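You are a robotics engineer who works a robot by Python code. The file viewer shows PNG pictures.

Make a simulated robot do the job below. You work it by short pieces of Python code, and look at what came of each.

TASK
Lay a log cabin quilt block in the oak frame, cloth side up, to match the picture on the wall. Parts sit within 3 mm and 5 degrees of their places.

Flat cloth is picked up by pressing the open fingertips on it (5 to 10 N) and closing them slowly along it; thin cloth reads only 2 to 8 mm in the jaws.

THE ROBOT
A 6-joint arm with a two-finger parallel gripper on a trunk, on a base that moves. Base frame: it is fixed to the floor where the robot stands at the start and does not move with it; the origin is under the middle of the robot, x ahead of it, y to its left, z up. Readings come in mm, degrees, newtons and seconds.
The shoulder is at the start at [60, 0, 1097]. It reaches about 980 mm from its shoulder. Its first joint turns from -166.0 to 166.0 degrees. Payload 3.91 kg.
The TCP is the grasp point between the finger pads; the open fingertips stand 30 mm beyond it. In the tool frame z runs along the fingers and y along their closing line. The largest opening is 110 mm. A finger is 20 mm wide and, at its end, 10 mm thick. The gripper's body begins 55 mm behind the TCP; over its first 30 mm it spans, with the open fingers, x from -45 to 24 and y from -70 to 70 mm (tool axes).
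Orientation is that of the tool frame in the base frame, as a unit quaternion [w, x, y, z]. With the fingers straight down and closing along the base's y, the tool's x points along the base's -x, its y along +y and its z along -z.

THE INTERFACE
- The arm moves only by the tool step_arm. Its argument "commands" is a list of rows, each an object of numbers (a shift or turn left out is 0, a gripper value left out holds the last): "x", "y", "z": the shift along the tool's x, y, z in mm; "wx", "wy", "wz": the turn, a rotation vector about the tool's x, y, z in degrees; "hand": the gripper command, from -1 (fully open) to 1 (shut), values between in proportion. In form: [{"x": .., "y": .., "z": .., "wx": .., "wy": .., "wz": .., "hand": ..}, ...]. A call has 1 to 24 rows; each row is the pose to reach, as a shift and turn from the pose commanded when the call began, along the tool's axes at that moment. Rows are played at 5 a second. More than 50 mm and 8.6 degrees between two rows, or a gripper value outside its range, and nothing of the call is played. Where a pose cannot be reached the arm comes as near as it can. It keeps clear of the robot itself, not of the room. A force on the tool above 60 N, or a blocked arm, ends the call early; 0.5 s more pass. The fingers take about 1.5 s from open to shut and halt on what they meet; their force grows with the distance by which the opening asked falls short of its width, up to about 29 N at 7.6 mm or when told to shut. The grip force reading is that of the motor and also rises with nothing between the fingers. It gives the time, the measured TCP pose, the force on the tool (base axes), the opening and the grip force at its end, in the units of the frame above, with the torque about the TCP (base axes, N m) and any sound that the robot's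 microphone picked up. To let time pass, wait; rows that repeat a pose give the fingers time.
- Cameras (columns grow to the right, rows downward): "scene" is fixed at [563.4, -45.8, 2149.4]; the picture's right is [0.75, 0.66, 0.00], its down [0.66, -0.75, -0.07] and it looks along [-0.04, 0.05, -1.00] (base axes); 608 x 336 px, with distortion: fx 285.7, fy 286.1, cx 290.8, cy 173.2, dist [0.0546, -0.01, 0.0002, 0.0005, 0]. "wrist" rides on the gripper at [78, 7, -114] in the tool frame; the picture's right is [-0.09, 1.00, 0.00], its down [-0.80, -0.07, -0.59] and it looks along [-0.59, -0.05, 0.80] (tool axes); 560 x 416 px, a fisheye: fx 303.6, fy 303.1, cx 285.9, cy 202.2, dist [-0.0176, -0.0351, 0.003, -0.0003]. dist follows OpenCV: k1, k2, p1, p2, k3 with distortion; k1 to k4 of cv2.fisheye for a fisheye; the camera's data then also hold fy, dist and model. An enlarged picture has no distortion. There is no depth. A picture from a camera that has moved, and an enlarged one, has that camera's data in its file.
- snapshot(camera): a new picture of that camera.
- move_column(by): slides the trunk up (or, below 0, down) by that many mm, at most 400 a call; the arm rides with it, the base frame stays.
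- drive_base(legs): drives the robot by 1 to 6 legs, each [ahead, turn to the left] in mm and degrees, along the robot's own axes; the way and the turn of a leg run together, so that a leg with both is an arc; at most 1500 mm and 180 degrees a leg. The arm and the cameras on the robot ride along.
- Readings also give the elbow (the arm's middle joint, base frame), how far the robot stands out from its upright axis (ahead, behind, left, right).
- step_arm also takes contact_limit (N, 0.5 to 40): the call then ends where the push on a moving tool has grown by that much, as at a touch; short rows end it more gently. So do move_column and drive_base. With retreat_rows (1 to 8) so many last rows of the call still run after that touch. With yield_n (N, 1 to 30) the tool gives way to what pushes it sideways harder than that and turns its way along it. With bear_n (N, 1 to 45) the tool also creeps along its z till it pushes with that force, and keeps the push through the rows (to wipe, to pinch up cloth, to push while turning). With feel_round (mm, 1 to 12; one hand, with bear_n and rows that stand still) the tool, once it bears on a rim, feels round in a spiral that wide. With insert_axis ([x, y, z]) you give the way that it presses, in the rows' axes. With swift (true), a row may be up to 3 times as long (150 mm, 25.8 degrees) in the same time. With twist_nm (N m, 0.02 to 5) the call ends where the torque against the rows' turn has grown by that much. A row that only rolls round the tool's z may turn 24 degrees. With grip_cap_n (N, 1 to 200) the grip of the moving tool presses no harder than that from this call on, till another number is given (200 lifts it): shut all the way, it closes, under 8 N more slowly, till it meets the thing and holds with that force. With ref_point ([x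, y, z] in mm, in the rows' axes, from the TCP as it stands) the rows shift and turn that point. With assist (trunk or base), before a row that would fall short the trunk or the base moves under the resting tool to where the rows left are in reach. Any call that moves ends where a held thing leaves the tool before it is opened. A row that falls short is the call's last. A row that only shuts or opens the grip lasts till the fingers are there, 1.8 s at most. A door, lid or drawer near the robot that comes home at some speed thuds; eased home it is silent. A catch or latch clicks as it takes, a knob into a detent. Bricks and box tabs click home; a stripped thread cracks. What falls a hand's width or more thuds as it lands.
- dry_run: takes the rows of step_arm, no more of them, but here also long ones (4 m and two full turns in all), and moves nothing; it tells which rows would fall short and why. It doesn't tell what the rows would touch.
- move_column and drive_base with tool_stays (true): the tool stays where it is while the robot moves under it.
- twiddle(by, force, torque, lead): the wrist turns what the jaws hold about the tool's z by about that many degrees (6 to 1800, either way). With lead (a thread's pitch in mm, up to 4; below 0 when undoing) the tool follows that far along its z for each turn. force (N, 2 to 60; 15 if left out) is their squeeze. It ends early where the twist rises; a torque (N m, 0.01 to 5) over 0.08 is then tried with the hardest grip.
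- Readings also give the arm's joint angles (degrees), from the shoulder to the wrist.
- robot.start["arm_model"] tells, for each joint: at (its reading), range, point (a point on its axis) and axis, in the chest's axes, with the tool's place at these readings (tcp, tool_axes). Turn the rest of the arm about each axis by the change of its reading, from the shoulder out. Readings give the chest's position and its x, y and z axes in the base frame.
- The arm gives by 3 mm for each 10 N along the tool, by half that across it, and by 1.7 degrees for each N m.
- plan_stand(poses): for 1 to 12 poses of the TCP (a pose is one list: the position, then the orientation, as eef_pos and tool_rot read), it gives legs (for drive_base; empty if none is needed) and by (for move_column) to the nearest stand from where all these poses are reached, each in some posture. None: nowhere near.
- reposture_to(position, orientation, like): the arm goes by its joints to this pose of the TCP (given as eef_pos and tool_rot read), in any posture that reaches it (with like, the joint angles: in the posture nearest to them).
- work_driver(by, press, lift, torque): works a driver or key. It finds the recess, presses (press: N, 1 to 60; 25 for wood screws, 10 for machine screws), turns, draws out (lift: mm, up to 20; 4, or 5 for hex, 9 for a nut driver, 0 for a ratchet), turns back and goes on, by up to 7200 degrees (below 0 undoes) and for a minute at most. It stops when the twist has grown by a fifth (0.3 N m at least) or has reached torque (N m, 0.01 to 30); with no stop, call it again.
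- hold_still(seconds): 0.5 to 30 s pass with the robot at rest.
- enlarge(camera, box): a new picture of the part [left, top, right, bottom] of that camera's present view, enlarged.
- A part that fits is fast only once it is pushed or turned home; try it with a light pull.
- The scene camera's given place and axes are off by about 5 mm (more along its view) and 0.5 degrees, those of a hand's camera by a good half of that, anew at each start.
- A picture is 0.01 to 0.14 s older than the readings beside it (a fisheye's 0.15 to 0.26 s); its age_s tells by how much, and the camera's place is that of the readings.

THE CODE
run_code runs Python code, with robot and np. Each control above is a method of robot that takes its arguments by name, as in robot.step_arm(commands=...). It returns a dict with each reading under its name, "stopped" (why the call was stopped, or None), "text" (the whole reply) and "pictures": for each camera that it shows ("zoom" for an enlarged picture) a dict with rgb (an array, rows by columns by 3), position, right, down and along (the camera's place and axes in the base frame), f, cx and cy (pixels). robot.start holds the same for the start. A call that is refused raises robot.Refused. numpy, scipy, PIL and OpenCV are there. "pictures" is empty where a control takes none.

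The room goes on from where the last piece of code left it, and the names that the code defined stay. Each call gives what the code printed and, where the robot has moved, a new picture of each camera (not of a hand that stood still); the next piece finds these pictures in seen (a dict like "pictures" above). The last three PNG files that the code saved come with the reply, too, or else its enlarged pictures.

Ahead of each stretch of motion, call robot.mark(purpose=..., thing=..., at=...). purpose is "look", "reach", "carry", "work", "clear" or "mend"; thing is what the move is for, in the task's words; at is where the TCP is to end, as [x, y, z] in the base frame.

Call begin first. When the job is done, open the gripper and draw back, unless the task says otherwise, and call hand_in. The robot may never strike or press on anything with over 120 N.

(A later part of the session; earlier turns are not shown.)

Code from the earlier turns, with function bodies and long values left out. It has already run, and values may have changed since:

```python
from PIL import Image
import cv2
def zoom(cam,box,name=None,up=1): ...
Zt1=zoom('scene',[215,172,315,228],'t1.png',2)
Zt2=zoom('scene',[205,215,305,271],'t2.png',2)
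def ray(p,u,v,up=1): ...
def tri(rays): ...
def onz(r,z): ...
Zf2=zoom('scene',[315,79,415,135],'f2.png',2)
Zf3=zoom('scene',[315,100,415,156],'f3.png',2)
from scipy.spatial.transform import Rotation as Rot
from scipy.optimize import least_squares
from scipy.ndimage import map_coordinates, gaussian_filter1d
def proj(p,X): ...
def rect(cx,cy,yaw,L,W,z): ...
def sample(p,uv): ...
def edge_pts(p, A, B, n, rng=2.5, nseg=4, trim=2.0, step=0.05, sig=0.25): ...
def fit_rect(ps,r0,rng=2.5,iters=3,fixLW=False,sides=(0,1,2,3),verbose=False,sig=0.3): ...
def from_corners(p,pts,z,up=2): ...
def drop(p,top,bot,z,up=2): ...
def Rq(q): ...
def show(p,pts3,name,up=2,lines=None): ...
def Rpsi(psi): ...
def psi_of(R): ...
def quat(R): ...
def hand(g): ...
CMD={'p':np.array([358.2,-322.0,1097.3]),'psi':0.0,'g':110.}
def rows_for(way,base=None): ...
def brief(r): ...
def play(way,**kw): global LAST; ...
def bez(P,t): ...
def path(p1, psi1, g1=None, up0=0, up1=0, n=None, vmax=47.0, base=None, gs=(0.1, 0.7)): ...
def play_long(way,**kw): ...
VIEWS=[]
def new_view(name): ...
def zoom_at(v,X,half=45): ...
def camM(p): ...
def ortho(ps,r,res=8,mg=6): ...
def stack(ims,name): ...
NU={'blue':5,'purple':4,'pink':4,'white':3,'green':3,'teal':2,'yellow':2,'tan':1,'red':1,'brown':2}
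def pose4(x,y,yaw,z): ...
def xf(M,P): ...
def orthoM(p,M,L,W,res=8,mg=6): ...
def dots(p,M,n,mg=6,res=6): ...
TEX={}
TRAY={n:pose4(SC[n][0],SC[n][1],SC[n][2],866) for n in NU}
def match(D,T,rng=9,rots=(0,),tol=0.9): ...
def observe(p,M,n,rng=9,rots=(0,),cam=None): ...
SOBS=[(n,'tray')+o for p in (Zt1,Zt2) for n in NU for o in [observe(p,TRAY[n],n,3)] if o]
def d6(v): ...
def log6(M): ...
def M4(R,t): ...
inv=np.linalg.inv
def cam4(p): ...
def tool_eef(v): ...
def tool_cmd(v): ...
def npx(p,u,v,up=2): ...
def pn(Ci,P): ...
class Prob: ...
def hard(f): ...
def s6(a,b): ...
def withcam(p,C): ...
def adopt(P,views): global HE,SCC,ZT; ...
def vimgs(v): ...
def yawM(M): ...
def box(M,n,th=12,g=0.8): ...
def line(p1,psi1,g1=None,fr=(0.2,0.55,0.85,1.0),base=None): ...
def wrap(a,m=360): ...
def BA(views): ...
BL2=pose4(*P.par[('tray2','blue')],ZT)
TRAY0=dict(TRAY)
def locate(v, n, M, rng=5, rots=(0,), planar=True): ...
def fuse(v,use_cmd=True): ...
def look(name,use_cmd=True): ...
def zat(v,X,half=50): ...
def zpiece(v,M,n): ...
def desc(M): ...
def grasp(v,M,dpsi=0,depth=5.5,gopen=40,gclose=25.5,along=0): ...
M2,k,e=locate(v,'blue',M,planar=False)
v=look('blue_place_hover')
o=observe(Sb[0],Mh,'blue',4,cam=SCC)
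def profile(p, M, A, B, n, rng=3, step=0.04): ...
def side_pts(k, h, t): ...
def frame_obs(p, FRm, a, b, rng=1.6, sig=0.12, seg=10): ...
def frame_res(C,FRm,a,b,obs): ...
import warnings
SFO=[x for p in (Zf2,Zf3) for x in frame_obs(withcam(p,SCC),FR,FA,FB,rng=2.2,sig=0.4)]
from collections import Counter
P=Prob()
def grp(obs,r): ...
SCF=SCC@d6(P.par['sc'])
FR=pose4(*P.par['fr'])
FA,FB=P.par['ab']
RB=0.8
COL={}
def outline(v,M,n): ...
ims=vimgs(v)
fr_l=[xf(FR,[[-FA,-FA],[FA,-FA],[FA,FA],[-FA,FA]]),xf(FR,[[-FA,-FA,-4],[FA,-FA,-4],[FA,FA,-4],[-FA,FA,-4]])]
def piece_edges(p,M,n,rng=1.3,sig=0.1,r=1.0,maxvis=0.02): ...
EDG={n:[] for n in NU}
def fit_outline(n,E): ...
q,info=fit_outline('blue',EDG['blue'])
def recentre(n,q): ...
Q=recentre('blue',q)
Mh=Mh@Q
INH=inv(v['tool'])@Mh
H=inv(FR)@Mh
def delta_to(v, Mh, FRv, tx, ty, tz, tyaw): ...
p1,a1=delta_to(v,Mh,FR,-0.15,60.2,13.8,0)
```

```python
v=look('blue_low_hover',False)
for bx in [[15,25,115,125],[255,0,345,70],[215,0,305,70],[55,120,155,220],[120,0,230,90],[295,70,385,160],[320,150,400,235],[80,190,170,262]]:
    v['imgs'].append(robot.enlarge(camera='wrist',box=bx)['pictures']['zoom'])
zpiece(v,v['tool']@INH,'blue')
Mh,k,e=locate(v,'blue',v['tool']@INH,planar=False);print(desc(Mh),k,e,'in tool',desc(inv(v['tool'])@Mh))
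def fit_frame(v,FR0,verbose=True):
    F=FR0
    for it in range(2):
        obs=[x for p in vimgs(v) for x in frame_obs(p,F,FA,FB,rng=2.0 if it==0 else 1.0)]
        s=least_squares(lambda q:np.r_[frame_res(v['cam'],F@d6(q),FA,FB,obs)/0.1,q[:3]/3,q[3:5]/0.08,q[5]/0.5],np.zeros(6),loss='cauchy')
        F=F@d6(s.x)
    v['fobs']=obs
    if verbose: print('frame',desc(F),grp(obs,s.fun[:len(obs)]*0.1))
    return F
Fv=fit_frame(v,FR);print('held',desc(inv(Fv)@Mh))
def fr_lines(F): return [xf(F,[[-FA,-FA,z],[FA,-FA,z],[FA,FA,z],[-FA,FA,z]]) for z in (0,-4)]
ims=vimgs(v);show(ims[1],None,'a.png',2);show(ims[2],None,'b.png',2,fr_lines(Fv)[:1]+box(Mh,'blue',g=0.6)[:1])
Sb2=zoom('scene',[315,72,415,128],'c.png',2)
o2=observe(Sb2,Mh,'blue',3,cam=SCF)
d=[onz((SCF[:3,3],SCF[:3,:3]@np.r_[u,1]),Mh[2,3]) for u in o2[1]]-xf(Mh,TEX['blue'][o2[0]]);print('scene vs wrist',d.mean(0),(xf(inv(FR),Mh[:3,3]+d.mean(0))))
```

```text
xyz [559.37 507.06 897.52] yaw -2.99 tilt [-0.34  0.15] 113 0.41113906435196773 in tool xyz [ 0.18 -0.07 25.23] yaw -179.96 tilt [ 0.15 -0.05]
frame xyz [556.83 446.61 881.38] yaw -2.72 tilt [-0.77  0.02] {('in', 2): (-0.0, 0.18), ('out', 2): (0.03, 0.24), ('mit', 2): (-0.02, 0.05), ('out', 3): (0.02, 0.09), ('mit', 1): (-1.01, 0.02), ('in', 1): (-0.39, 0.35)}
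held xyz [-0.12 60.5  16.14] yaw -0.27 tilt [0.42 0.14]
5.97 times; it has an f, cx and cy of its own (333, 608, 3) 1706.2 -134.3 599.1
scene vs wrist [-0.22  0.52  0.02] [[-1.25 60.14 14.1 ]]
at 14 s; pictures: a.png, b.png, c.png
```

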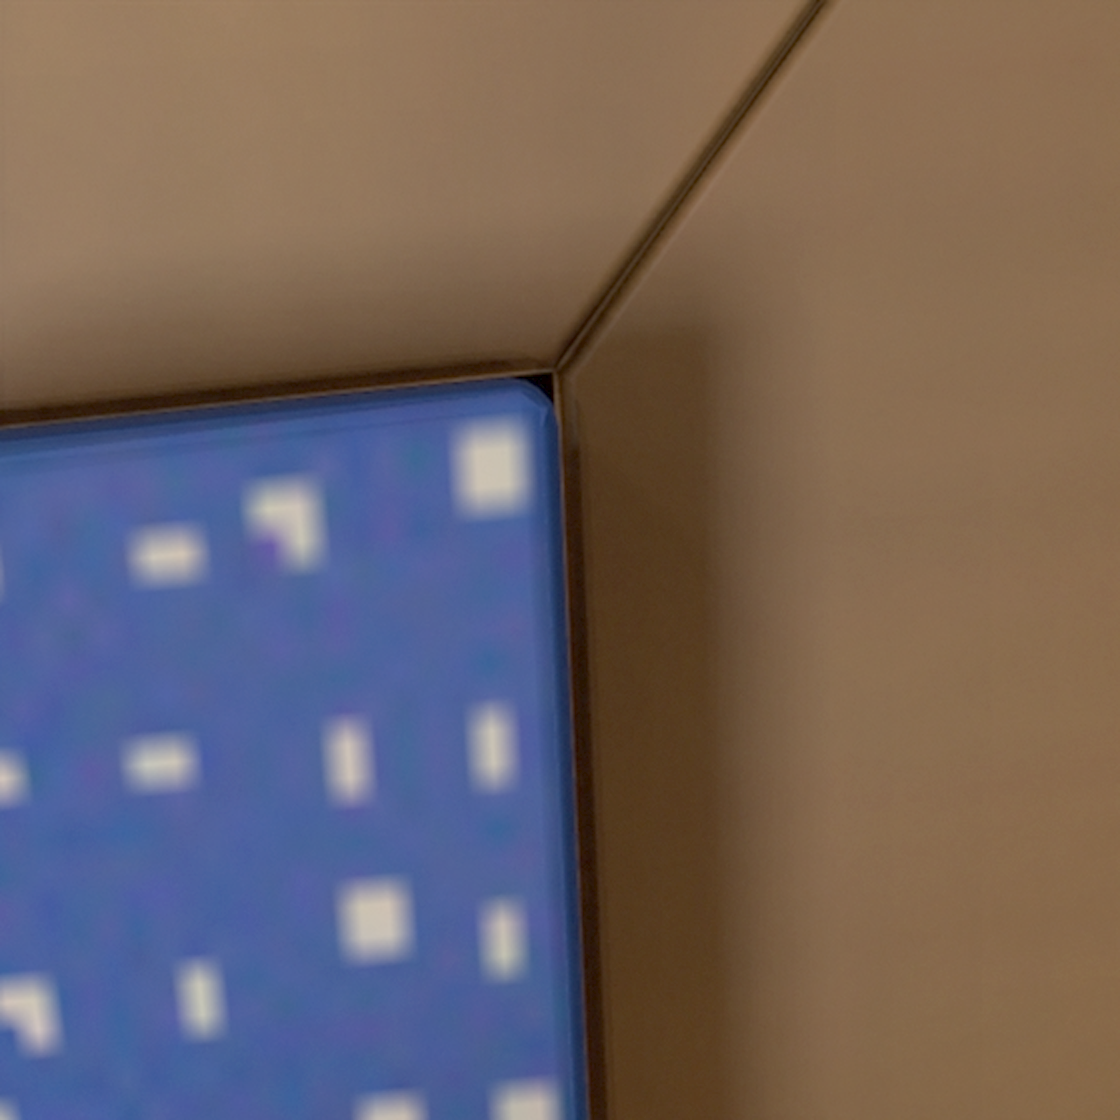

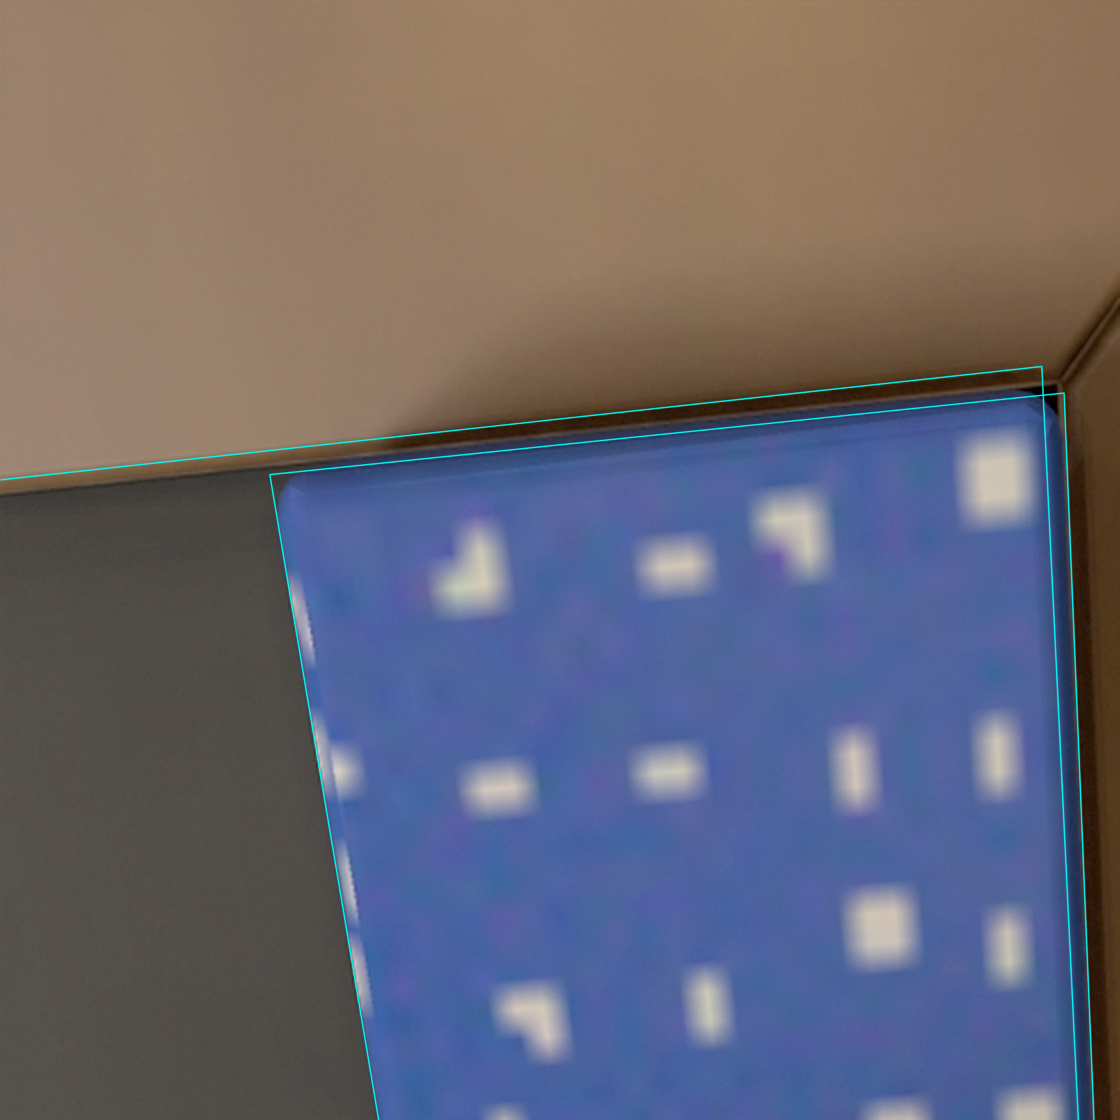

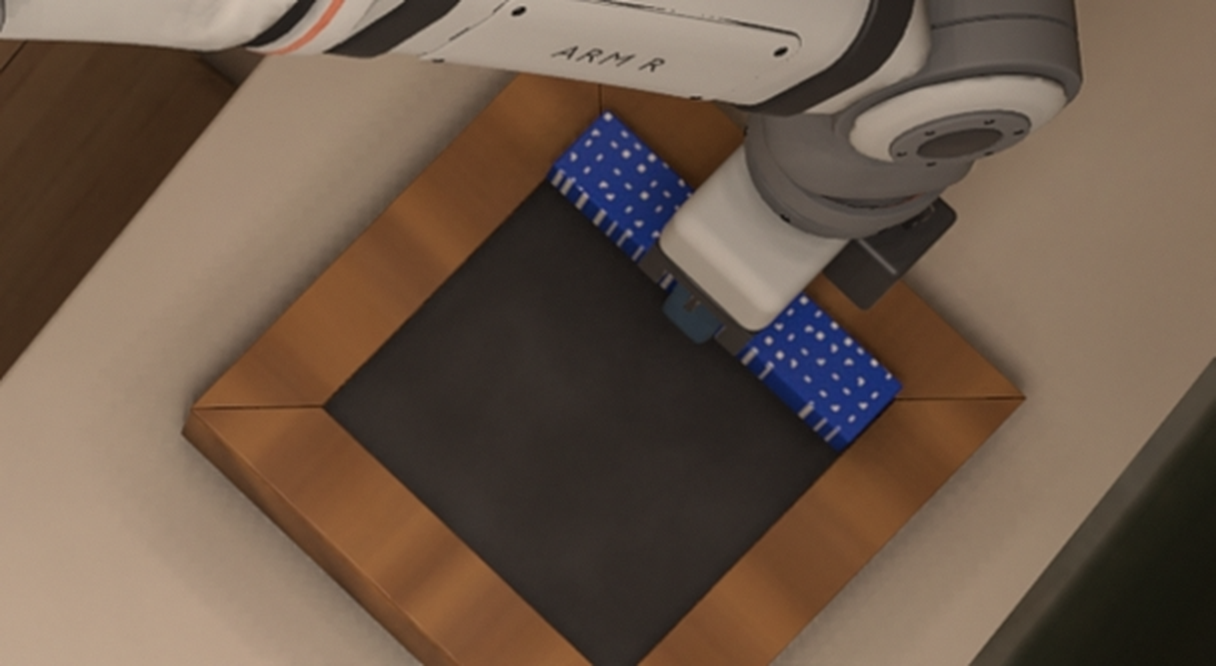

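```python
def frame_obs(p,FRm,a,b,rng=1.6,sig=0.12,seg=10):
    out=[];cp=xf(inv(FRm),np.array(p['position']))[0]
    def nrm(P):
        uv=proj(p,xf(FRm,P))[0];return np.array([(uv[0]-p['cx'])/p['f'],(uv[1]-p['cy'])/p['f']])
    def wood(c): return 1.22*c[1]<c[0]<2.0*c[1] and 1.25*c[2]<c[1]<2.6*c[2] and c[0]>40
    def felt(c): return 18<c[0]<110 and 0.95<c[0]/c[1]<1.28 and 0.9<c[1]/c[2]<1.3
    def table(c): return c[0]>70 and 1.03<c[0]/c[1]<1.3 and 1.05<c[1]/c[2]<1.36
    for k in range(4):
        for kind,h in (('in',a),('out',b)):
            _,n,d=side_pts(k,h,0);sg=-1 if kind=='in' else 1
            vis=(cp[:2]@n-h)*sg/cp[2]
            if vis>0.06: continue
            for t in np.arange(-h+6,h-seg-4,seg):
                A=n*h+d*t;B=n*h+d*(t+seg)
                s,pr=profile(p,FRm,A,B,n*sg,rng+1.5)
                if np.isnan(pr).any(): continue
                if not wood(pr[0]) or not (felt if kind=='in' else table)(pr[-1]): continue
                ch=(pr[:,0]-pr[:,2]) if kind=='in' else pr[:,2]*-1.
                g=-gaussian_filter1d(pr.sum(1)*(1 if kind=='in' else -1),sig/0.04,order=1)*(np.abs(s)<rng)
                pk=np.where((g[1:-1]>g[:-2])&(g[1:-1]>=g[2:])&(g[1:-1]>0.4*g.max()))[0]+1
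                if not len(pk) or abs(s[pk[-1]])>rng-0.1: continue
                out.append((kind,k,nrm((A+B)/2+n*sg*s[pk[-1]])))
        u=np.array([[1,1],[-1,1],[-1,-1],[1,-1]][k],float);n=np.array([-u[1],u[0]])/2**.5
        for t in np.arange(a+2,b-5,4):
            s,pr=profile(p,FRm,u*t,u*(t+4),n,rng+1)
            if np.isnan(pr).any() or not(wood(pr[0]) and wood(pr[-1])): continue
            g=gaussian_filter1d(pr.sum(1),max(sig,0.25)/0.04);bg=np.linspace(g[0],g[-1],len(g));dd=(bg-g)/bg*(np.abs(s)<rng);i=dd.argmax()
            if dd[i]>0.08 and abs(s[i])<rng-0.1: out.append(('mit',k,nrm(u*(t+2)+n*s[i])))
    return out
vH=VIEWS[-2];vL=v
for vv in (vH,vL): vv['fobs']=[x for p in vimgs(vv) for x in frame_obs(p,FR,FA,FB,rng=2.0)]
SFO=[x for p in (Zf2,Zf3) for x in frame_obs(withcam(p,SCF),FR,FA,FB,rng=2.2,sig=0.4)]
P=Prob();P.par={'sc':np.zeros(6),'fr':[FR[0,3],FR[1,3],yawM(FR),FR[2,3]],'ab':[FA,FB],'tr':np.zeros(6),'vH':np.zeros(6),'vL':np.zeros(6)}
P.add(hard(lambda d:d/s6(1,.05)),'tr')
for k in('vH','vL'): P.add(hard(lambda d:d/s6(.35,.08)),k)
for n,_,ids,uv,f_ in SOBS:
    if n=='blue': continue
    P.add((lambda X,uv:lambda s,t:(pn(inv(SCF@d6(s)),xf(pose4(560,-250,0,866)@d6(t)@inv(pose4(560,-250,0,866)),X))-uv)/1.5e-4)(xf(TRAY0[n],TEX[n][ids]),uv),'sc','tr')
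for k,vv,oo in(('vH',vH,o),('vL',vL,o2)):
    P.add((lambda T,oo:lambda s,d:(pn(inv(SCF@d6(s)),xf(T@d6(d)@INH,TEX['blue'][oo[0]]))-oo[1])/1.5e-4)(vv['tool'],oo),'sc',k)
    P.add((lambda vv:lambda d,q,ab:frame_res(vv['tool']@d6(d)@HE,pose4(*q),*ab,vv['fobs'])/0.1)(vv),k,'fr','ab')
P.add(lambda s,q,ab:frame_res(SCF@d6(s),pose4(*q),*ab,SFO)/0.25,'sc','fr','ab')
P.solve(20)
for k in P.par: print(k,P.par[k],P.sd[k])
print(grp(vH['fobs'],P.res[-4]*0.1));print(grp(vL['fobs'],P.res[-2]*0.1));print(grp(SFO,P.res[-1]*0.25));print([np.sqrt(np.mean(P.res[i]**2)) for i in(-5,-3)])
F2=pose4(*P.par['fr'])
for k,vv in(('vH',vH),('vL',vL)): print(desc(inv(F2)@vv['tool']@d6(P.par[k])@INH))
```

```text
sc [-0.09 -1.02  0.16 -0.03 -0.02  0.06] [1.19 1.27 0.53 0.05 0.05 0.03]
fr [557.11 447.45  -2.95 882.9 ] [0.24 0.25 0.04 0.28]
ab [ 75.5 110.1] [0.03 0.04]
tr [ 0.91  0.18  0.6   0.07 -0.06 -0.03] [0.49 0.29 0.67 0.04 0.05 0.04]
vH [0.12 0.03 0.63 0.07 0.03 0.11] [0.24 0.25 0.26 0.06 0.03 0.04]
vL [-0.01 -0.06 -0.55 -0.08  0.43 -0.11] [0.24 0.25 0.26 0.07 0.03 0.04]
{('in', 2): (0.07, 0.05), ('out', 2): (0.04, 0.05), ('mit', 2): (0.02, 0.01), ('out', 3): (-0.01, 0.01), ('mit', 3): (-0.59, 0.02), ('mit', 1): (0.08, 0.0)}
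{('in', 2): (-0.12, 0.18), ('out', 2): (-0.08, 0.1), ('mit', 2): (-0.16, 0.09), ('out', 3): (0.85, 0.77), ('mit', 1): (0.61, 0.01)}
{('in', 0): (-0.05, 0.1), ('out', 0): (0.09, 0.14), ('mit', 0): (-0.07, 0.19), ('mit', 1): (-0.13, 0.0), ('out', 2): (1.44, 0.0), ('mit', 2): (0.09, 0.21), ('in', 3): (0.17, 0.1), ('mit', 3): (-0.01, 0.07)}
[np.float64(0.3150909398391546), np.float64(0.48293212806387675)]
xyz [ 1.17 59.36 30.98] yaw -0.10 tilt [-0.26  0.19]
xyz [-0.98 59.62 15.17] yaw 0.06 tilt [0.08 0.06]
at 14 s; pictures: none, as the robot has not moved
```

```python
def showobs(p,F,name,obs=None,up=2):
    show(p,None,name,up,[xf(F,[[-h,-h],[h,-h],[h,h],[-h,h]]) for h in (FA,FB)]+[xf(F,[[sx*FA,sy*FA],[sx*FB,sy*FB]]) for sx in(-1,1) for sy in(-1,1)])
    im=np.array(Image.open(name))
    for kind,k,uv in obs or []:
        cv2.circle(im,(int((uv[0]*p['f']+p['cx']+.5)*up),int((uv[1]*p['f']+p['cy']+.5)*up)),4,(255,0,0),1)
    Image.fromarray(im).save(name)
for i,p in enumerate(vimgs(vL)):
    ob=frame_obs(p,FR,FA,FB,rng=2.0)
    print(i,int(p['f']),int(p['cx']),int(p['cy']),vL['imgs'][i]['position'],grp(ob,frame_res(vL['cam'],FR,FA,FB,ob)) if ob else None)
for i,p in enumerate(vimgs(vH)):
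    ob=frame_obs(p,FR,FA,FB,rng=2.0)
    print(i,int(p['f']),int(p['cx']),int(p['cy']),grp(ob,frame_res(vH['cam'],FR,FA,FB,ob)) if ob else None)
for i,nm in ((0,'a'),(3,'b'),(7,'c')): showobs(vimgs(vL)[i],FR,nm+'.png',vL['fobs'])
```

```text
0 303 650 650 [ 481.3  518.5 1037.1] {('in', 2): (-0.44, 0.13), ('out', 2): (0.0, 0.04), ('mit', 2): (-1.67, 0.03), ('out', 3): (0.39, 0.75)}
1 1543 190 1275 [ 481.3  518.5 1037.1] {('mit', 1): (0.43, 0.0)}
2 1532 443 1273 [ 481.3  518.5 1037.1] {('in', 2): (-0.2, 0.0)}
3 985 1015 423 [ 481.3  518.5 1037.1] {('out', 3): (0.37, 0.32)}
4 946 745 921 [ 481.3  518.5 1037.1] {('in', 2): (-0.2, 0.02)}
5 1600 -38 784 [ 481.3  518.5 1037.1] None
6 1879 -203 344 [ 481.3  518.5 1037.1] None
7 1279 1075 154 [ 481.3  518.5 1037.1] {('out', 3): (-0.12, 0.02)}
8 1230 359 956 [ 481.3  518.5 1037.1] {('mit', 1): (0.43, 0.0), ('in', 2): (-0.2, 0.0)}
9 1562 324 654 [ 481.3  518.5 1037.1] None
10 1662 285 309 [ 481.3  518.5 1037.1] None
11 1623 256 33 [ 481.3  518.5 1037.1] None
0 542 877 662 {('in', 2): (-0.01, 0.02), ('out', 2): (0.24, 0.03), ('mit', 2): (0.03, 0.01), ('out', 3): (0.1, 0.01)}
1 1368 1033 141 {('out', 3): (0.07, 0.0), ('mit', 3): (-0.47, 0.02)}
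2 1543 190 1275 {('mit', 1): (0.15, 0.0)}
3 994 999 467 {('out', 3): (0.07, 0.01)}
4 946 745 921 {('in', 2): (0.03, 0.0)}
5 1600 -38 784 None
6 2031 599 102 None
7 1879 -203 344 None
8 1230 359 956 {('mit', 1): (0.15, 0.0), ('in', 2): (0.05, 0.02)}
9 1562 324 654 None
10 1662 285 309 None
11 1623 256 33 None
at 14 s; pictures: a.png, b.png, c.png
```

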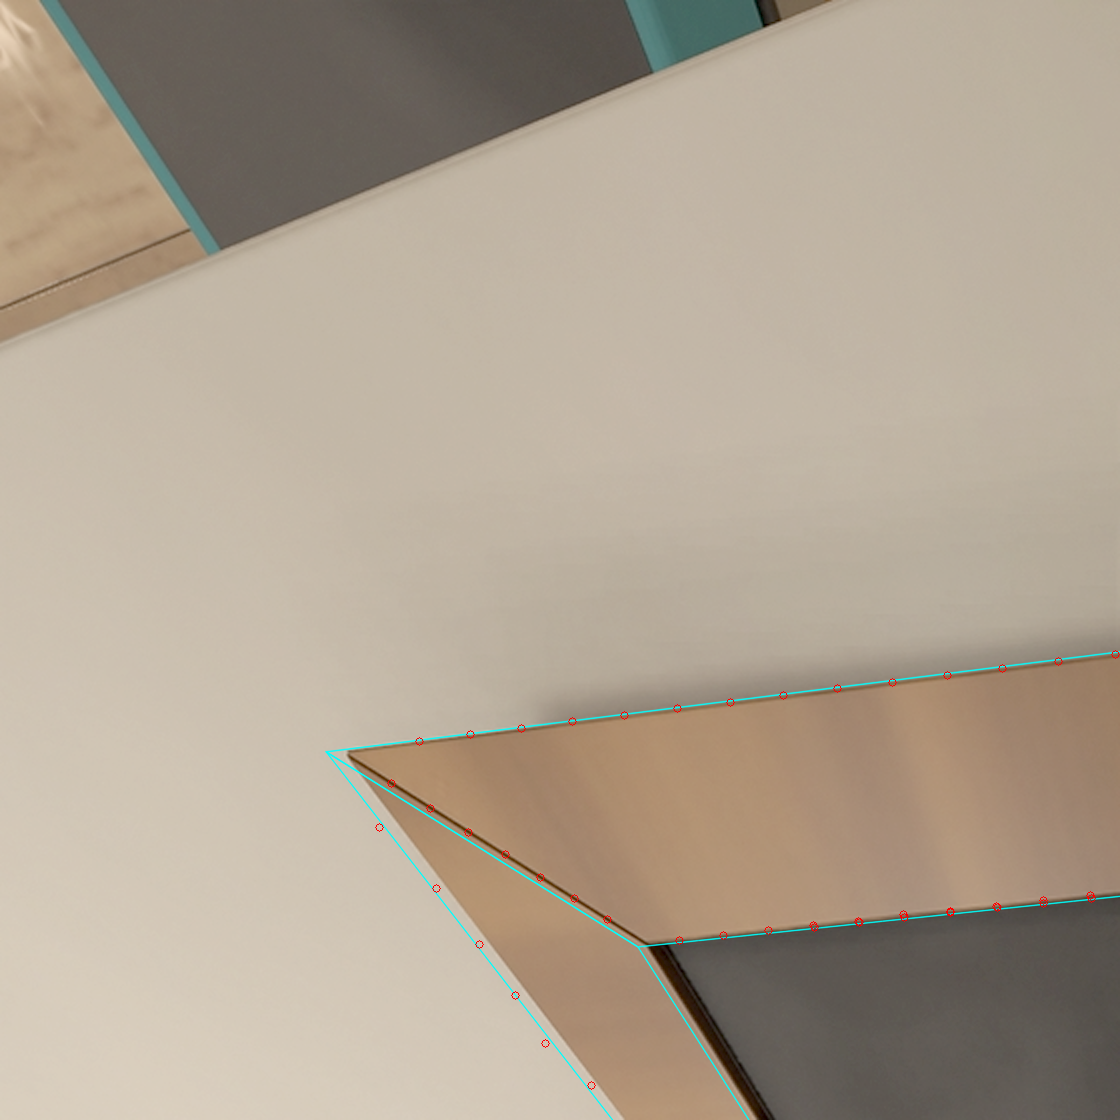

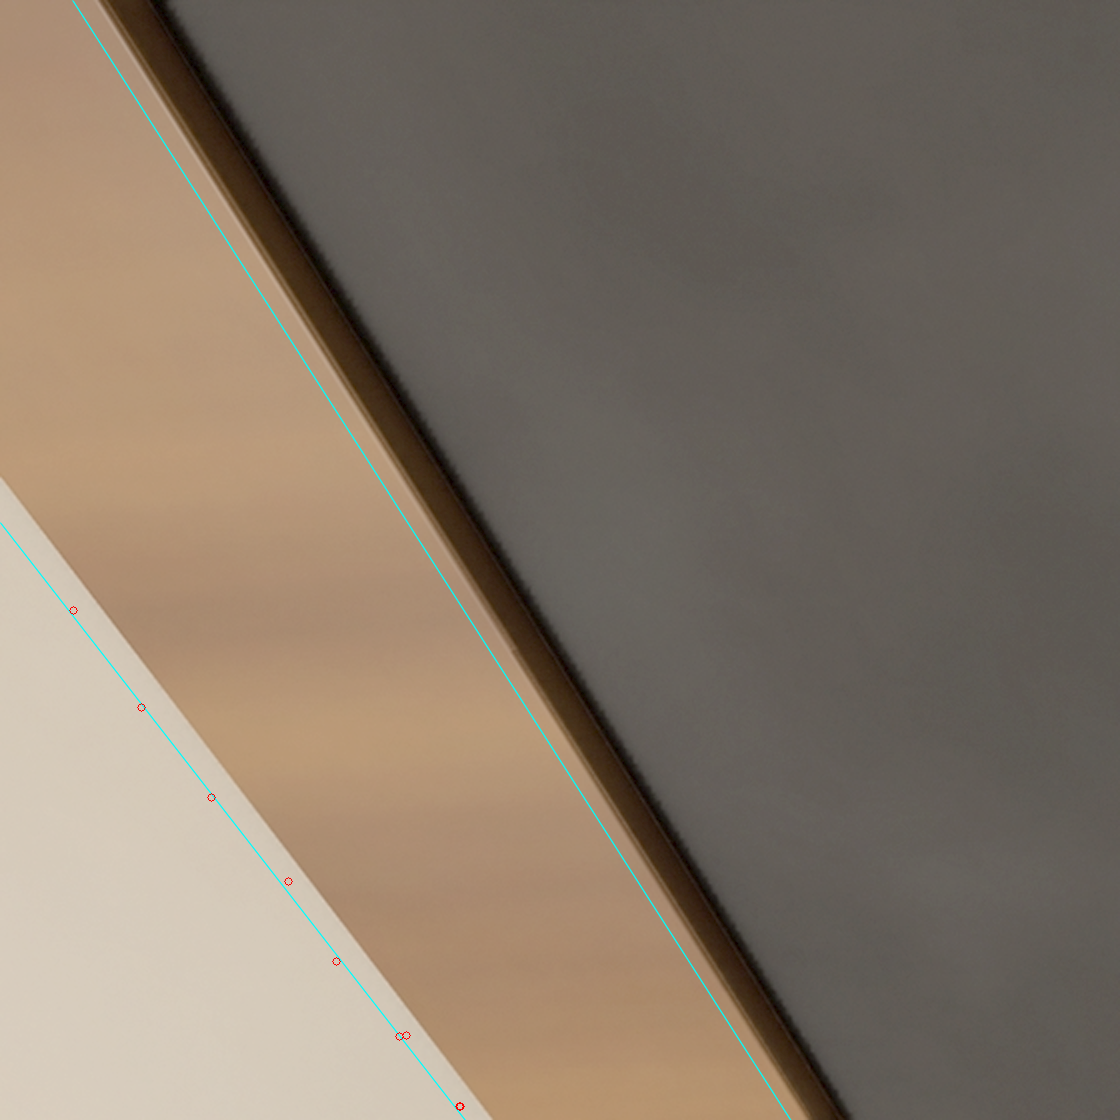

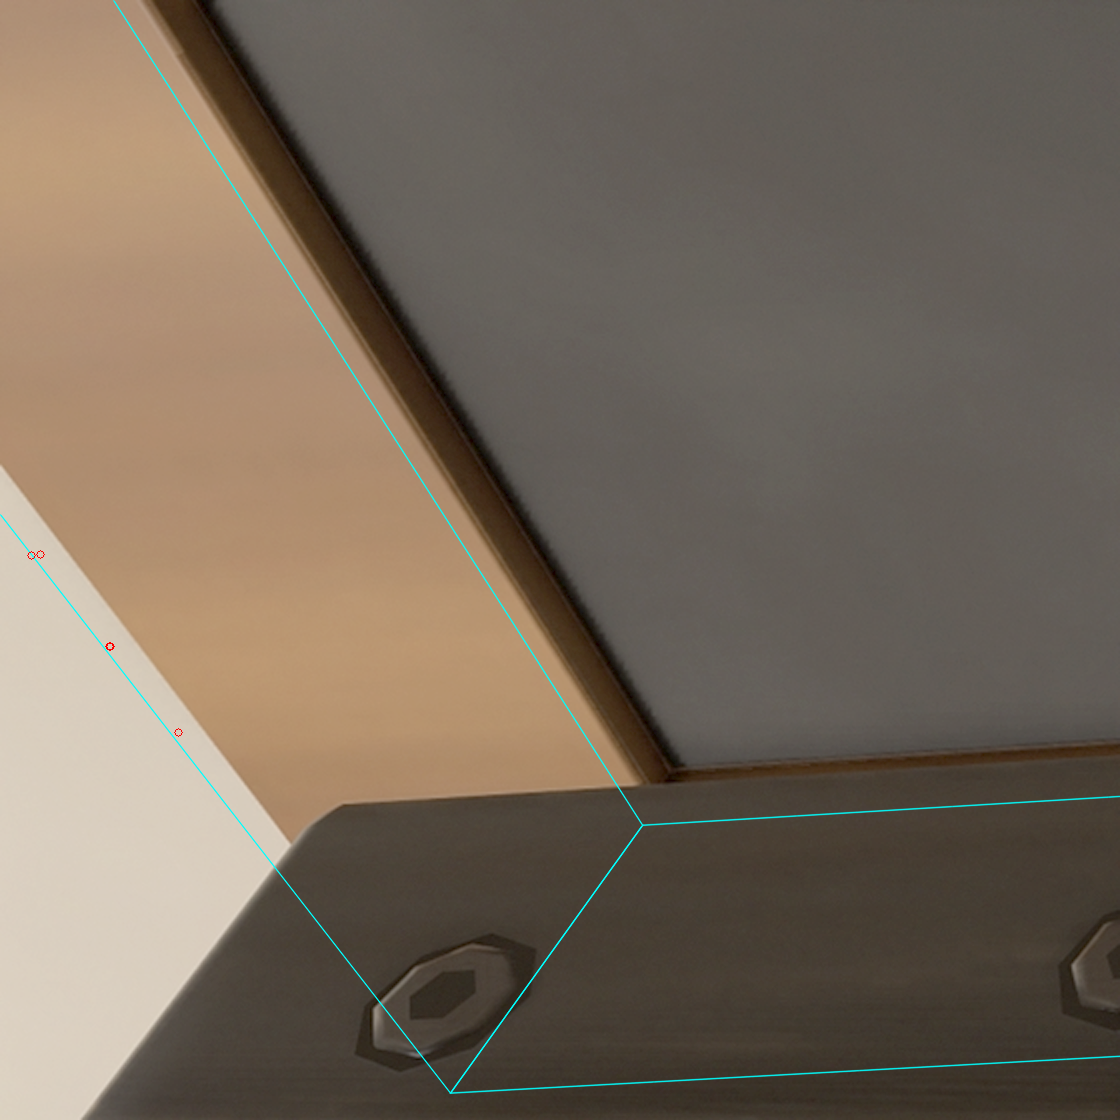

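```python
def frame_obs(p,FRm,a,b,rng=1.6,sig=0.12,seg=10):
    out=[];cp=xf(inv(FRm),np.array(p['position']))[0]
    def nrm(P):
        uv=proj(p,xf(FRm,P))[0];return np.array([(uv[0]-p['cx'])/p['f'],(uv[1]-p['cy'])/p['f']])
    def wood(c): return 1.22*c[1]<c[0]<2.0*c[1] and 1.25*c[2]<c[1]<2.6*c[2] and c[0]>40
    def felt(c): return 18<c[0]<110 and 0.95<c[0]/c[1]<1.28 and 0.9<c[1]/c[2]<1.3
    def table(c): return c[0]>70 and 1.03<c[0]/c[1]<1.3 and 1.05<c[1]/c[2]<1.36
    for k in range(4):
        for kind,h in (('in',a),('out',b)):
            _,n,d=side_pts(k,h,0);sg=-1 if kind=='in' else 1
            vis=(cp[:2]@n-h)*sg/cp[2]
            if vis>0.06: continue
            for t in np.arange(-h+6,h-seg-4,seg):
                A=n*h+d*t;B=n*h+d*(t+seg)
                s,pr=profile(p,FRm,A,B,n*sg,rng+1.5)
                if np.isnan(pr).any(): continue
                if not wood(pr[0]) or not (felt if kind=='in' else table)(pr[-1]): continue
                g=-gaussian_filter1d(pr.sum(1)*(1 if kind=='in' else -1),sig/0.04,order=1)/0.04
                pk=np.where((g[1:-1]>g[:-2])&(g[1:-1]>=g[2:])&(g[1:-1]>max(0.45*g.max(),25)))[0]+1
                if not len(pk) or abs(s[pk[-1]])>rng: continue
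                out.append((kind,k,nrm((A+B)/2+n*sg*s[pk[-1]])))
        u=np.array([[1,1],[-1,1],[-1,-1],[1,-1]][k],float);n=np.array([-u[1],u[0]])/2**.5
        for t in np.arange(a+2,b-5,4):
            s,pr=profile(p,FRm,u*t,u*(t+4),n,rng+1)
            if np.isnan(pr).any() or not(wood(pr[0]) and wood(pr[-1])): continue
            g=gaussian_filter1d(pr.sum(1),max(sig,0.25)/0.04);bg=np.linspace(g[0],g[-1],len(g));dd=(bg-g)/bg*(np.abs(s)<rng);i=dd.argmax()
            if dd[i]>0.08 and abs(s[i])<rng-0.1: out.append(('mit',k,nrm(u*(t+2)+n*s[i])))
    return out
for vv in (vH,vL): vv['fobs']=[x for p in vimgs(vv) for x in frame_obs(p,FR,FA,FB,rng=4.0)];print(vv['full']['position'],vv['T'])
SFO=[x for p in (Zf2,Zf3) for x in frame_obs(withcam(p,SCF),FR,FA,FB,rng=2.2,sig=0.4)]
P.solve(20)
for k in P.par: print(k,P.par[k],P.sd[k])
print(grp(vH['fobs'],P.res[-4]*0.1));print(grp(vL['fobs'],P.res[-2]*0.1));print(grp(SFO,P.res[-1]*0.25));print([np.sqrt(np.mean(P.res[i]**2)) for i in(-5,-3)])
F2=pose4(*P.par['fr'])
for k,vv in(('vH',vH),('vL',vL)): print(desc(inv(F2)@vv['tool']@d6(P.par[k])@INH),(vv['tool']@d6(P.par[k]))[:3,3])
```

```text
[ 483.5  518.9 1052.7] [562.1 506.5 939.9]
[ 481.3  518.5 1037.1] [560.  507.3 922. ]
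sc [-0.3  -1.59  0.18 -0.07  0.    0.03] [1.2  1.28 0.53 0.06 0.05 0.03]
fr [557.22 447.61  -2.91 882.47] [0.24 0.25 0.04 0.28]
ab [ 75.53 110.15] [0.03 0.04]
tr [ 1.34  0.19  0.66  0.07 -0.07 -0.01] [0.49 0.29 0.67 0.04 0.05 0.04]
vH [0.07 0.08 0.88 0.01 0.03 0.09] [0.24 0.25 0.26 0.06 0.03 0.04]
vL [ 0.1  -0.11 -0.8   0.11  0.01  0.01] [0.24 0.25 0.26 0.06 0.03 0.04]
{('in', 2): (0.07, 0.06), ('out', 2): (0.05, 0.05), ('mit', 2): (0.03, 0.02), ('out', 3): (-0.01, 0.02), ('mit', 3): (-0.67, 0.0), ('mit', 1): (0.11, 0.0)}
{('in', 2): (-0.13, 0.17), ('out', 2): (0.01, 0.04), ('mit', 2): (0.06, 0.04), ('out', 3): (-0.02, 0.02), ('mit', 1): (0.6, 0.0)}
{('in', 0): (-0.04, 0.1), ('out', 0): (0.09, 0.13), ('mit', 0): (-0.09, 0.19), ('mit', 1): (-0.11, 0.0), ('mit', 2): (0.1, 0.21), ('in', 3): (0.16, 0.1), ('mit', 3): (-0.02, 0.07)}
[np.float64(0.3461540944542616), np.float64(0.5343666092111048)]
xyz [ 1.15 59.28 31.15] yaw -0.11 tilt [-0.26  0.13] [561.52 506.9  938.86]
xyz [-0.98 59.31 15.85] yaw -0.09 tilt [-0.35  0.25] [559.36 507.1  923.56]
at 14 s; pictures: none, as the robot has not moved
```

```python
print(vL['full']['age_s'],vH['full']['age_s'],vL['imgs'][0]['age_s'])
LAST=robot.hold_still(seconds=0.5);brief(LAST)
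v=look('blue_low_hover2',False);print(v['full']['position'],v['full']['age_s'])
for bx in [[30,30,125,125],[255,0,345,70],[215,0,305,70],[55,120,155,220],[120,0,230,90],[295,70,385,160],[320,150,400,235],[80,190,170,262],[290,0,380,70]]:
    v['imgs'].append(robot.enlarge(camera='wrist',box=bx)['pictures']['zoom'])
for i in (1,3,4,7):
    a=vL['imgs'][i]['rgb'].astype(np.float32).mean(2);b_=v['imgs'][i]['rgb'].astype(np.float32).mean(2);print(i,np.abs(a-b_).mean())
Image.fromarray(np.vstack([np.hstack([vL['imgs'][i]['rgb'],v['imgs'][i]['rgb']]) for i in (1,7)])).save('a.png')
```

```text
0.184 0.186 0.184
t 14.1 pos [559.9, 507.3, 922.2] psi -2.98 tilt [ 0.22 -0.23] F [-0.8, -0.3, -0.8] gap 28.9 grip 11.0 stop None | cmd [558.25 508.21 922.73] -3.02
[ 481.2  518.6 1037.3] 0.163
1 2.7415988
3 2.8809936
4 2.1053987
7 3.8425639
at 14 s; pictures: scene, wrist, a.png
```

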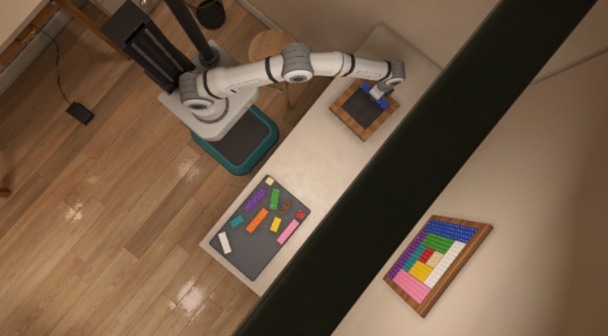

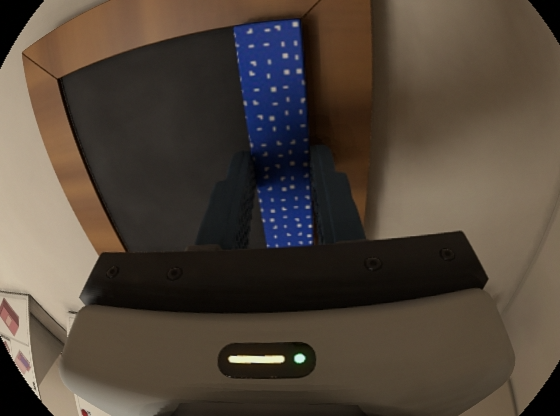

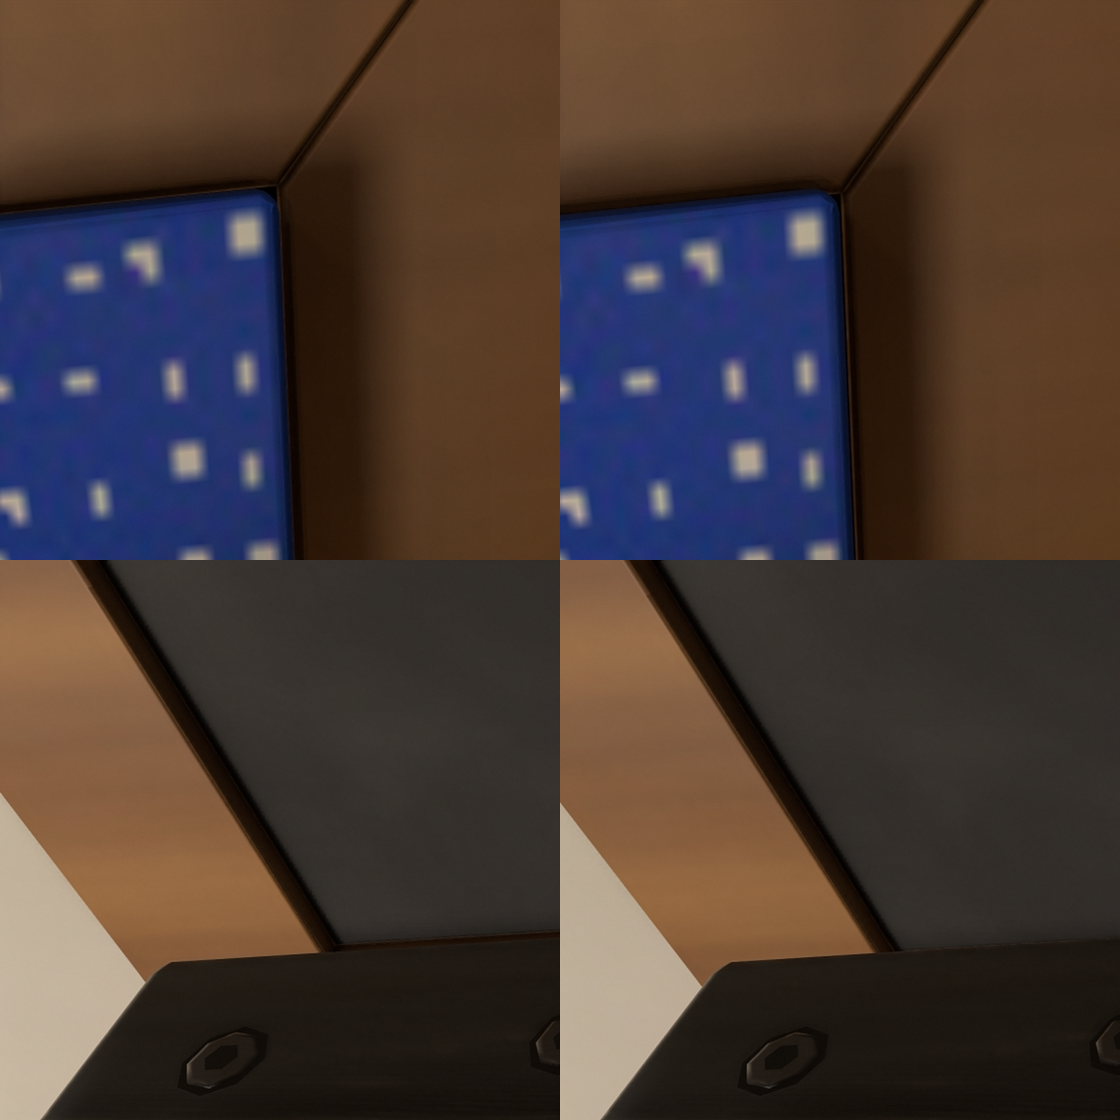

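```python
zpiece(v,v['tool']@INH,'blue')
Mh,k,e=locate(v,'blue',v['tool']@INH,planar=False);print('in tool',desc(inv(v['tool'])@Mh),k,e)
INH=inv(v['tool'])@Mh
Sb3=robot.enlarge(camera='scene',box=[315,72,415,128])['pictures']['zoom'];o3=observe(Sb3,Mh,'blue',3,cam=SCF)
vS=v;FR=F2;FA,FB=75.5,110.1
for vv in (vH,vL,vS): vv['fobs']=[x for p in vimgs(vv) for x in frame_obs(p,FR,FA,FB,rng=4.0)]
SFO=[x for p in (Zf2,Zf3) for x in frame_obs(withcam(p,SCF),FR,FA,FB,rng=2.2,sig=0.4)]
P=Prob();P.par={'sc':np.zeros(6),'fr':[FR[0,3],FR[1,3],yawM(FR),FR[2,3]],'ab':[FA,FB],'tr':np.zeros(6),'vH':np.zeros(6),'vL':np.zeros(6),'vS':np.zeros(6)}
P.add(hard(lambda d:d/s6(2,.1)),'tr')
for k in('vH','vL'): P.add(hard(lambda d:d/s6(2,.12)),k)
P.add(hard(lambda d:d/s6(.35,.08)),'vS')
for n,_,ids,uv,f_ in SOBS:
    if n=='blue': continue
    P.add((lambda X,uv:lambda s,t:(pn(inv(SCF@d6(s)),xf(pose4(560,-250,0,866)@d6(t)@inv(pose4(560,-250,0,866)),X))-uv)/1.5e-4)(xf(TRAY0[n],TEX[n][ids]),uv),'sc','tr')
P.add(lambda s,d:(pn(inv(SCF@d6(s)),xf(vS['tool']@d6(d)@INH,TEX['blue'][o3[0]]))-o3[1])/1e-4,'sc','vS')
for k,vv in(('vH',vH),('vL',vL),('vS',vS)):
    P.add((lambda vv:lambda d,q,ab:frame_res(vv['tool']@d6(d)@HE,pose4(*q),*ab,vv['fobs'])/0.1)(vv),k,'fr','ab')
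P.add(lambda s,q,ab:frame_res(SCF@d6(s),pose4(*q),*ab,SFO)/0.25,'sc','fr','ab')
P.solve(5,huber=50);P.solve(20)
for k in P.par: print(k,P.par[k],P.sd[k])
for i,vv in zip((-4,-3,-2),(vH,vL,vS)): print(grp(vv['fobs'],P.res[i]*0.1))
print(grp(SFO,P.res[-1]*0.25));print(np.sqrt(np.mean(P.res[-5]**2)))
F2=pose4(*P.par['fr'])
for k,vv in(('vH',vH),('vL',vL),('vS',vS)): print(desc(inv(F2)@vv['tool']@d6(P.par[k])@INH),(vv['tool']@d6(P.par[k]))[:3,3])
```

```text
in tool xyz [ 0.18 -0.07 25.23] yaw -179.96 tilt [ 0.15 -0.05] 113 0.41155765350203566
sc [-0.27 -2.68  0.32 -0.13  0.01  0.03] [1.6  1.61 0.72 0.07 0.07 0.05]
fr [557.49 447.41  -2.92 882.45] [0.34 0.35 0.05 0.37]
ab [ 75.43 110.07] [0.03 0.04]
tr [ 1.56  0.1   0.82  0.05 -0.15 -0.  ] [0.72 0.38 0.94 0.06 0.08 0.05]
vH [ 0.03  0.58  0.83  0.14 -0.1  -0.02] [0.34 0.37 0.44 0.09 0.03 0.05]
vL [-0.3   0.39 -1.42  0.08 -0.04 -0.  ] [0.34 0.38 0.42 0.08 0.03 0.05]
vS [ 0.06 -0.03  0.04  0.04  0.02  0.04] [0.34 0.34 0.34 0.06 0.02 0.05]
{('in', 2): (0.0, 0.02), ('out', 2): (0.01, 0.02), ('mit', 2): (0.03, 0.04), ('out', 3): (-0.01, 0.02), ('mit', 3): (-0.02, 0.0), ('mit', 1): (-0.03, 0.0)}
{('in', 2): (0.02, 0.17), ('out', 2): (-0.0, 0.02), ('mit', 2): (0.07, 0.04), ('out', 3): (-0.01, 0.04), ('mit', 1): (-0.03, 0.0)}
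{('in', 2): (0.01, 0.02), ('out', 2): (0.04, 0.02), ('mit', 2): (0.02, 0.03), ('out', 3): (-0.0, 0.02), ('mit', 1): (0.03, 0.02)}
{('in', 0): (-0.03, 0.1), ('out', 0): (0.01, 0.14), ('mit', 0): (-0.04, 0.17), ('mit', 1): (0.03, 0.02), ('mit', 2): (0.12, 0.21), ('in', 3): (0.05, 0.1), ('mit', 3): (-0.05, 0.07)}
0.40329600227665197
xyz [ 0.95 59.91 31.23] yaw 0.01 tilt [-0.38  0.25] [561.59 507.39 938.92]
xyz [-0.85 60.03 16.5 ] yaw -0.07 tilt [-0.38  0.21] [559.78 507.58 924.18]
xyz [-1.34 59.64 15.23] yaw -0.11 tilt [-0.32  0.18] [559.3  507.21 922.91]
at 14 s; pictures: 119_zoom.png, 120_zoom.png, 121_zoom.png
```

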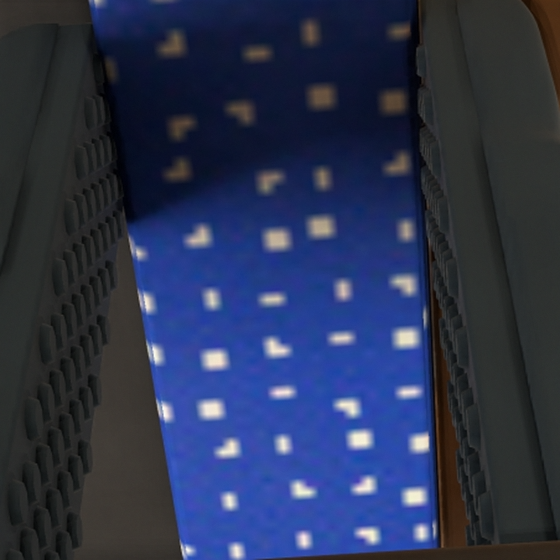

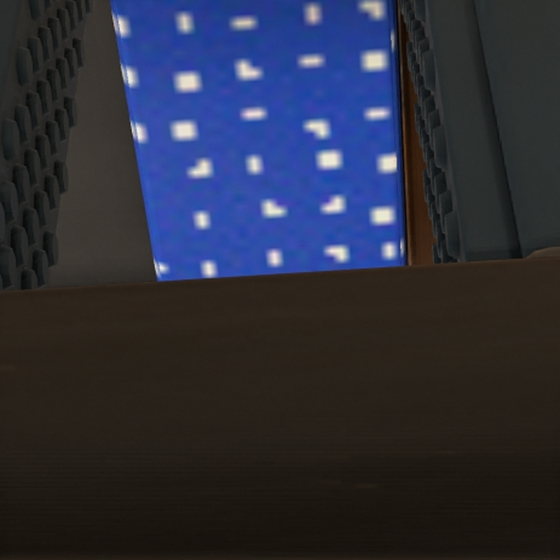

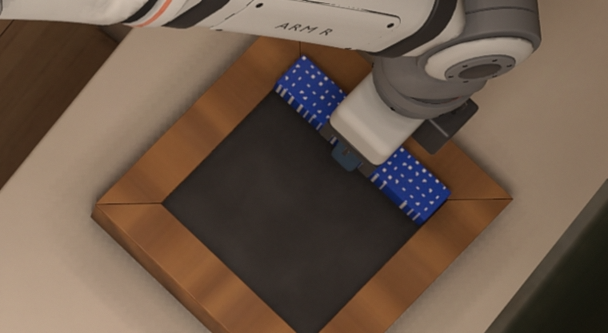

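```python
SCF=SCF@d6(P.par['sc']);FR=F2;FA,FB=P.par['ab']
v['tool']=v['tool']@d6(P.par['vS']);v['cam']=v['tool']@HE;Mh=v['tool']@INH
p1,a1=delta_to(v,Mh,FR,-0.15,60.25,13.3,0);print(p1-CMD['p'],a1-CMD['psi'])
r=play([(p1,a1,None)])
def settle():
    global LAST
    LAST=robot.hold_still(seconds=0.5)
def frame_targets(v):
    pts=[]
    for sx in(-1,1):
        for sy in(-1,1): pts.append([sx*92,sy*92])
    for t in(-45,0,45):
        pts+=[[92,t],[-92,t],[t,92],[t,-92]]
    return pts
def zframe(v):
    done=[]
    for q in frame_targets(v):
        X=xf(FR,q)[0];u=proj(v['full_c'],X)[0]
        if not(15<u[0]<545 and -45<u[1]<262) or np.hypot(u[0]-286,u[1]-202)>290: continue
        if any(np.abs(u-w_).max()<45 for w_ in done): continue
        done.append(u);zat(v,X,48)
def fit_frame(v,F,extra=None,verbose=True):
    # refines the view's tool pose against the fixed frame model
    T0=v['tool'].copy();q=np.zeros(6)
    for it in range(2):
        v['fobs']=[x for p in vimgs(v) for x in frame_obs(p,F,FA,FB,rng=4.0 if it==0 else 1.2)]
        P=Prob();P.par={'d':q};P.add(hard(lambda d:d/s6(1.0,.1)),'d')
        P.add(lambda d:frame_res(T0@d6(d)@HE,F,FA,FB,v['fobs'])/0.06,'d')
        for f in extra or []: P.add((lambda f:lambda d:f(T0@d6(d)@HE))(f),'d')
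        P.solve(4,huber=30);P.solve(15);q=P.par['d'];v['tool']=T0@d6(q);v['cam']=v['tool']@HE
    v['full_c']=withcam(v['full'],v['cam'])
    if verbose: print('dview',q,'sd',P.sd['d'],grp(v['fobs'],P.res[1]*0.06))
settle();v=look('blue_low3',False);zframe(v);zpiece(v,v['tool']@INH,'blue');fit_frame(v,FR)
Mh,k,e=locate(v,'blue',v['tool']@INH,planar=False);print('in tool',desc(inv(v['tool'])@Mh),k,e);print('held',desc(inv(FR)@Mh),v['tool'][:3,3]-CMD['p'])
p=robot.enlarge(camera='wrist',box=[235,0,325,70])['pictures']['zoom'];show(withcam(p,v['cam']),None,'a.png',2)
```

```text
[ 1.22  0.54 -1.93] 0.10673982193761589
t 14.6 pos [560.6, 509.2, 920.9] psi -2.98 tilt [ 0.11 -0.23] F [-0.5, -0.1, 0.4] gap 28.9 grip 11.3 stop None | cmd [559.47 508.75 920.8 ] -2.91
dview [-0.11 -0.04 -0.    0.1  -0.02  0.02] sd [0.03 0.09 0.11 0.04 0.02 0.01] {('in', 2): (-0.04, 0.11), ('out', 2): (0.01, 0.03), ('mit', 2): (0.06, 0.04), ('out', 3): (-0.02, 0.03), ('mit', 1): (-0.03, 0.0)}
in tool xyz [ 0.18 -0.07 25.23] yaw -179.96 tilt [ 0.14 -0.  ] 120 0.42506725038477366
held xyz [-0.41 60.64 13.67] yaw -0.08 tilt [-0.34  0.33] [ 0.8  -0.56  0.55]
at 15 s; pictures: scene, wrist, a.png
```

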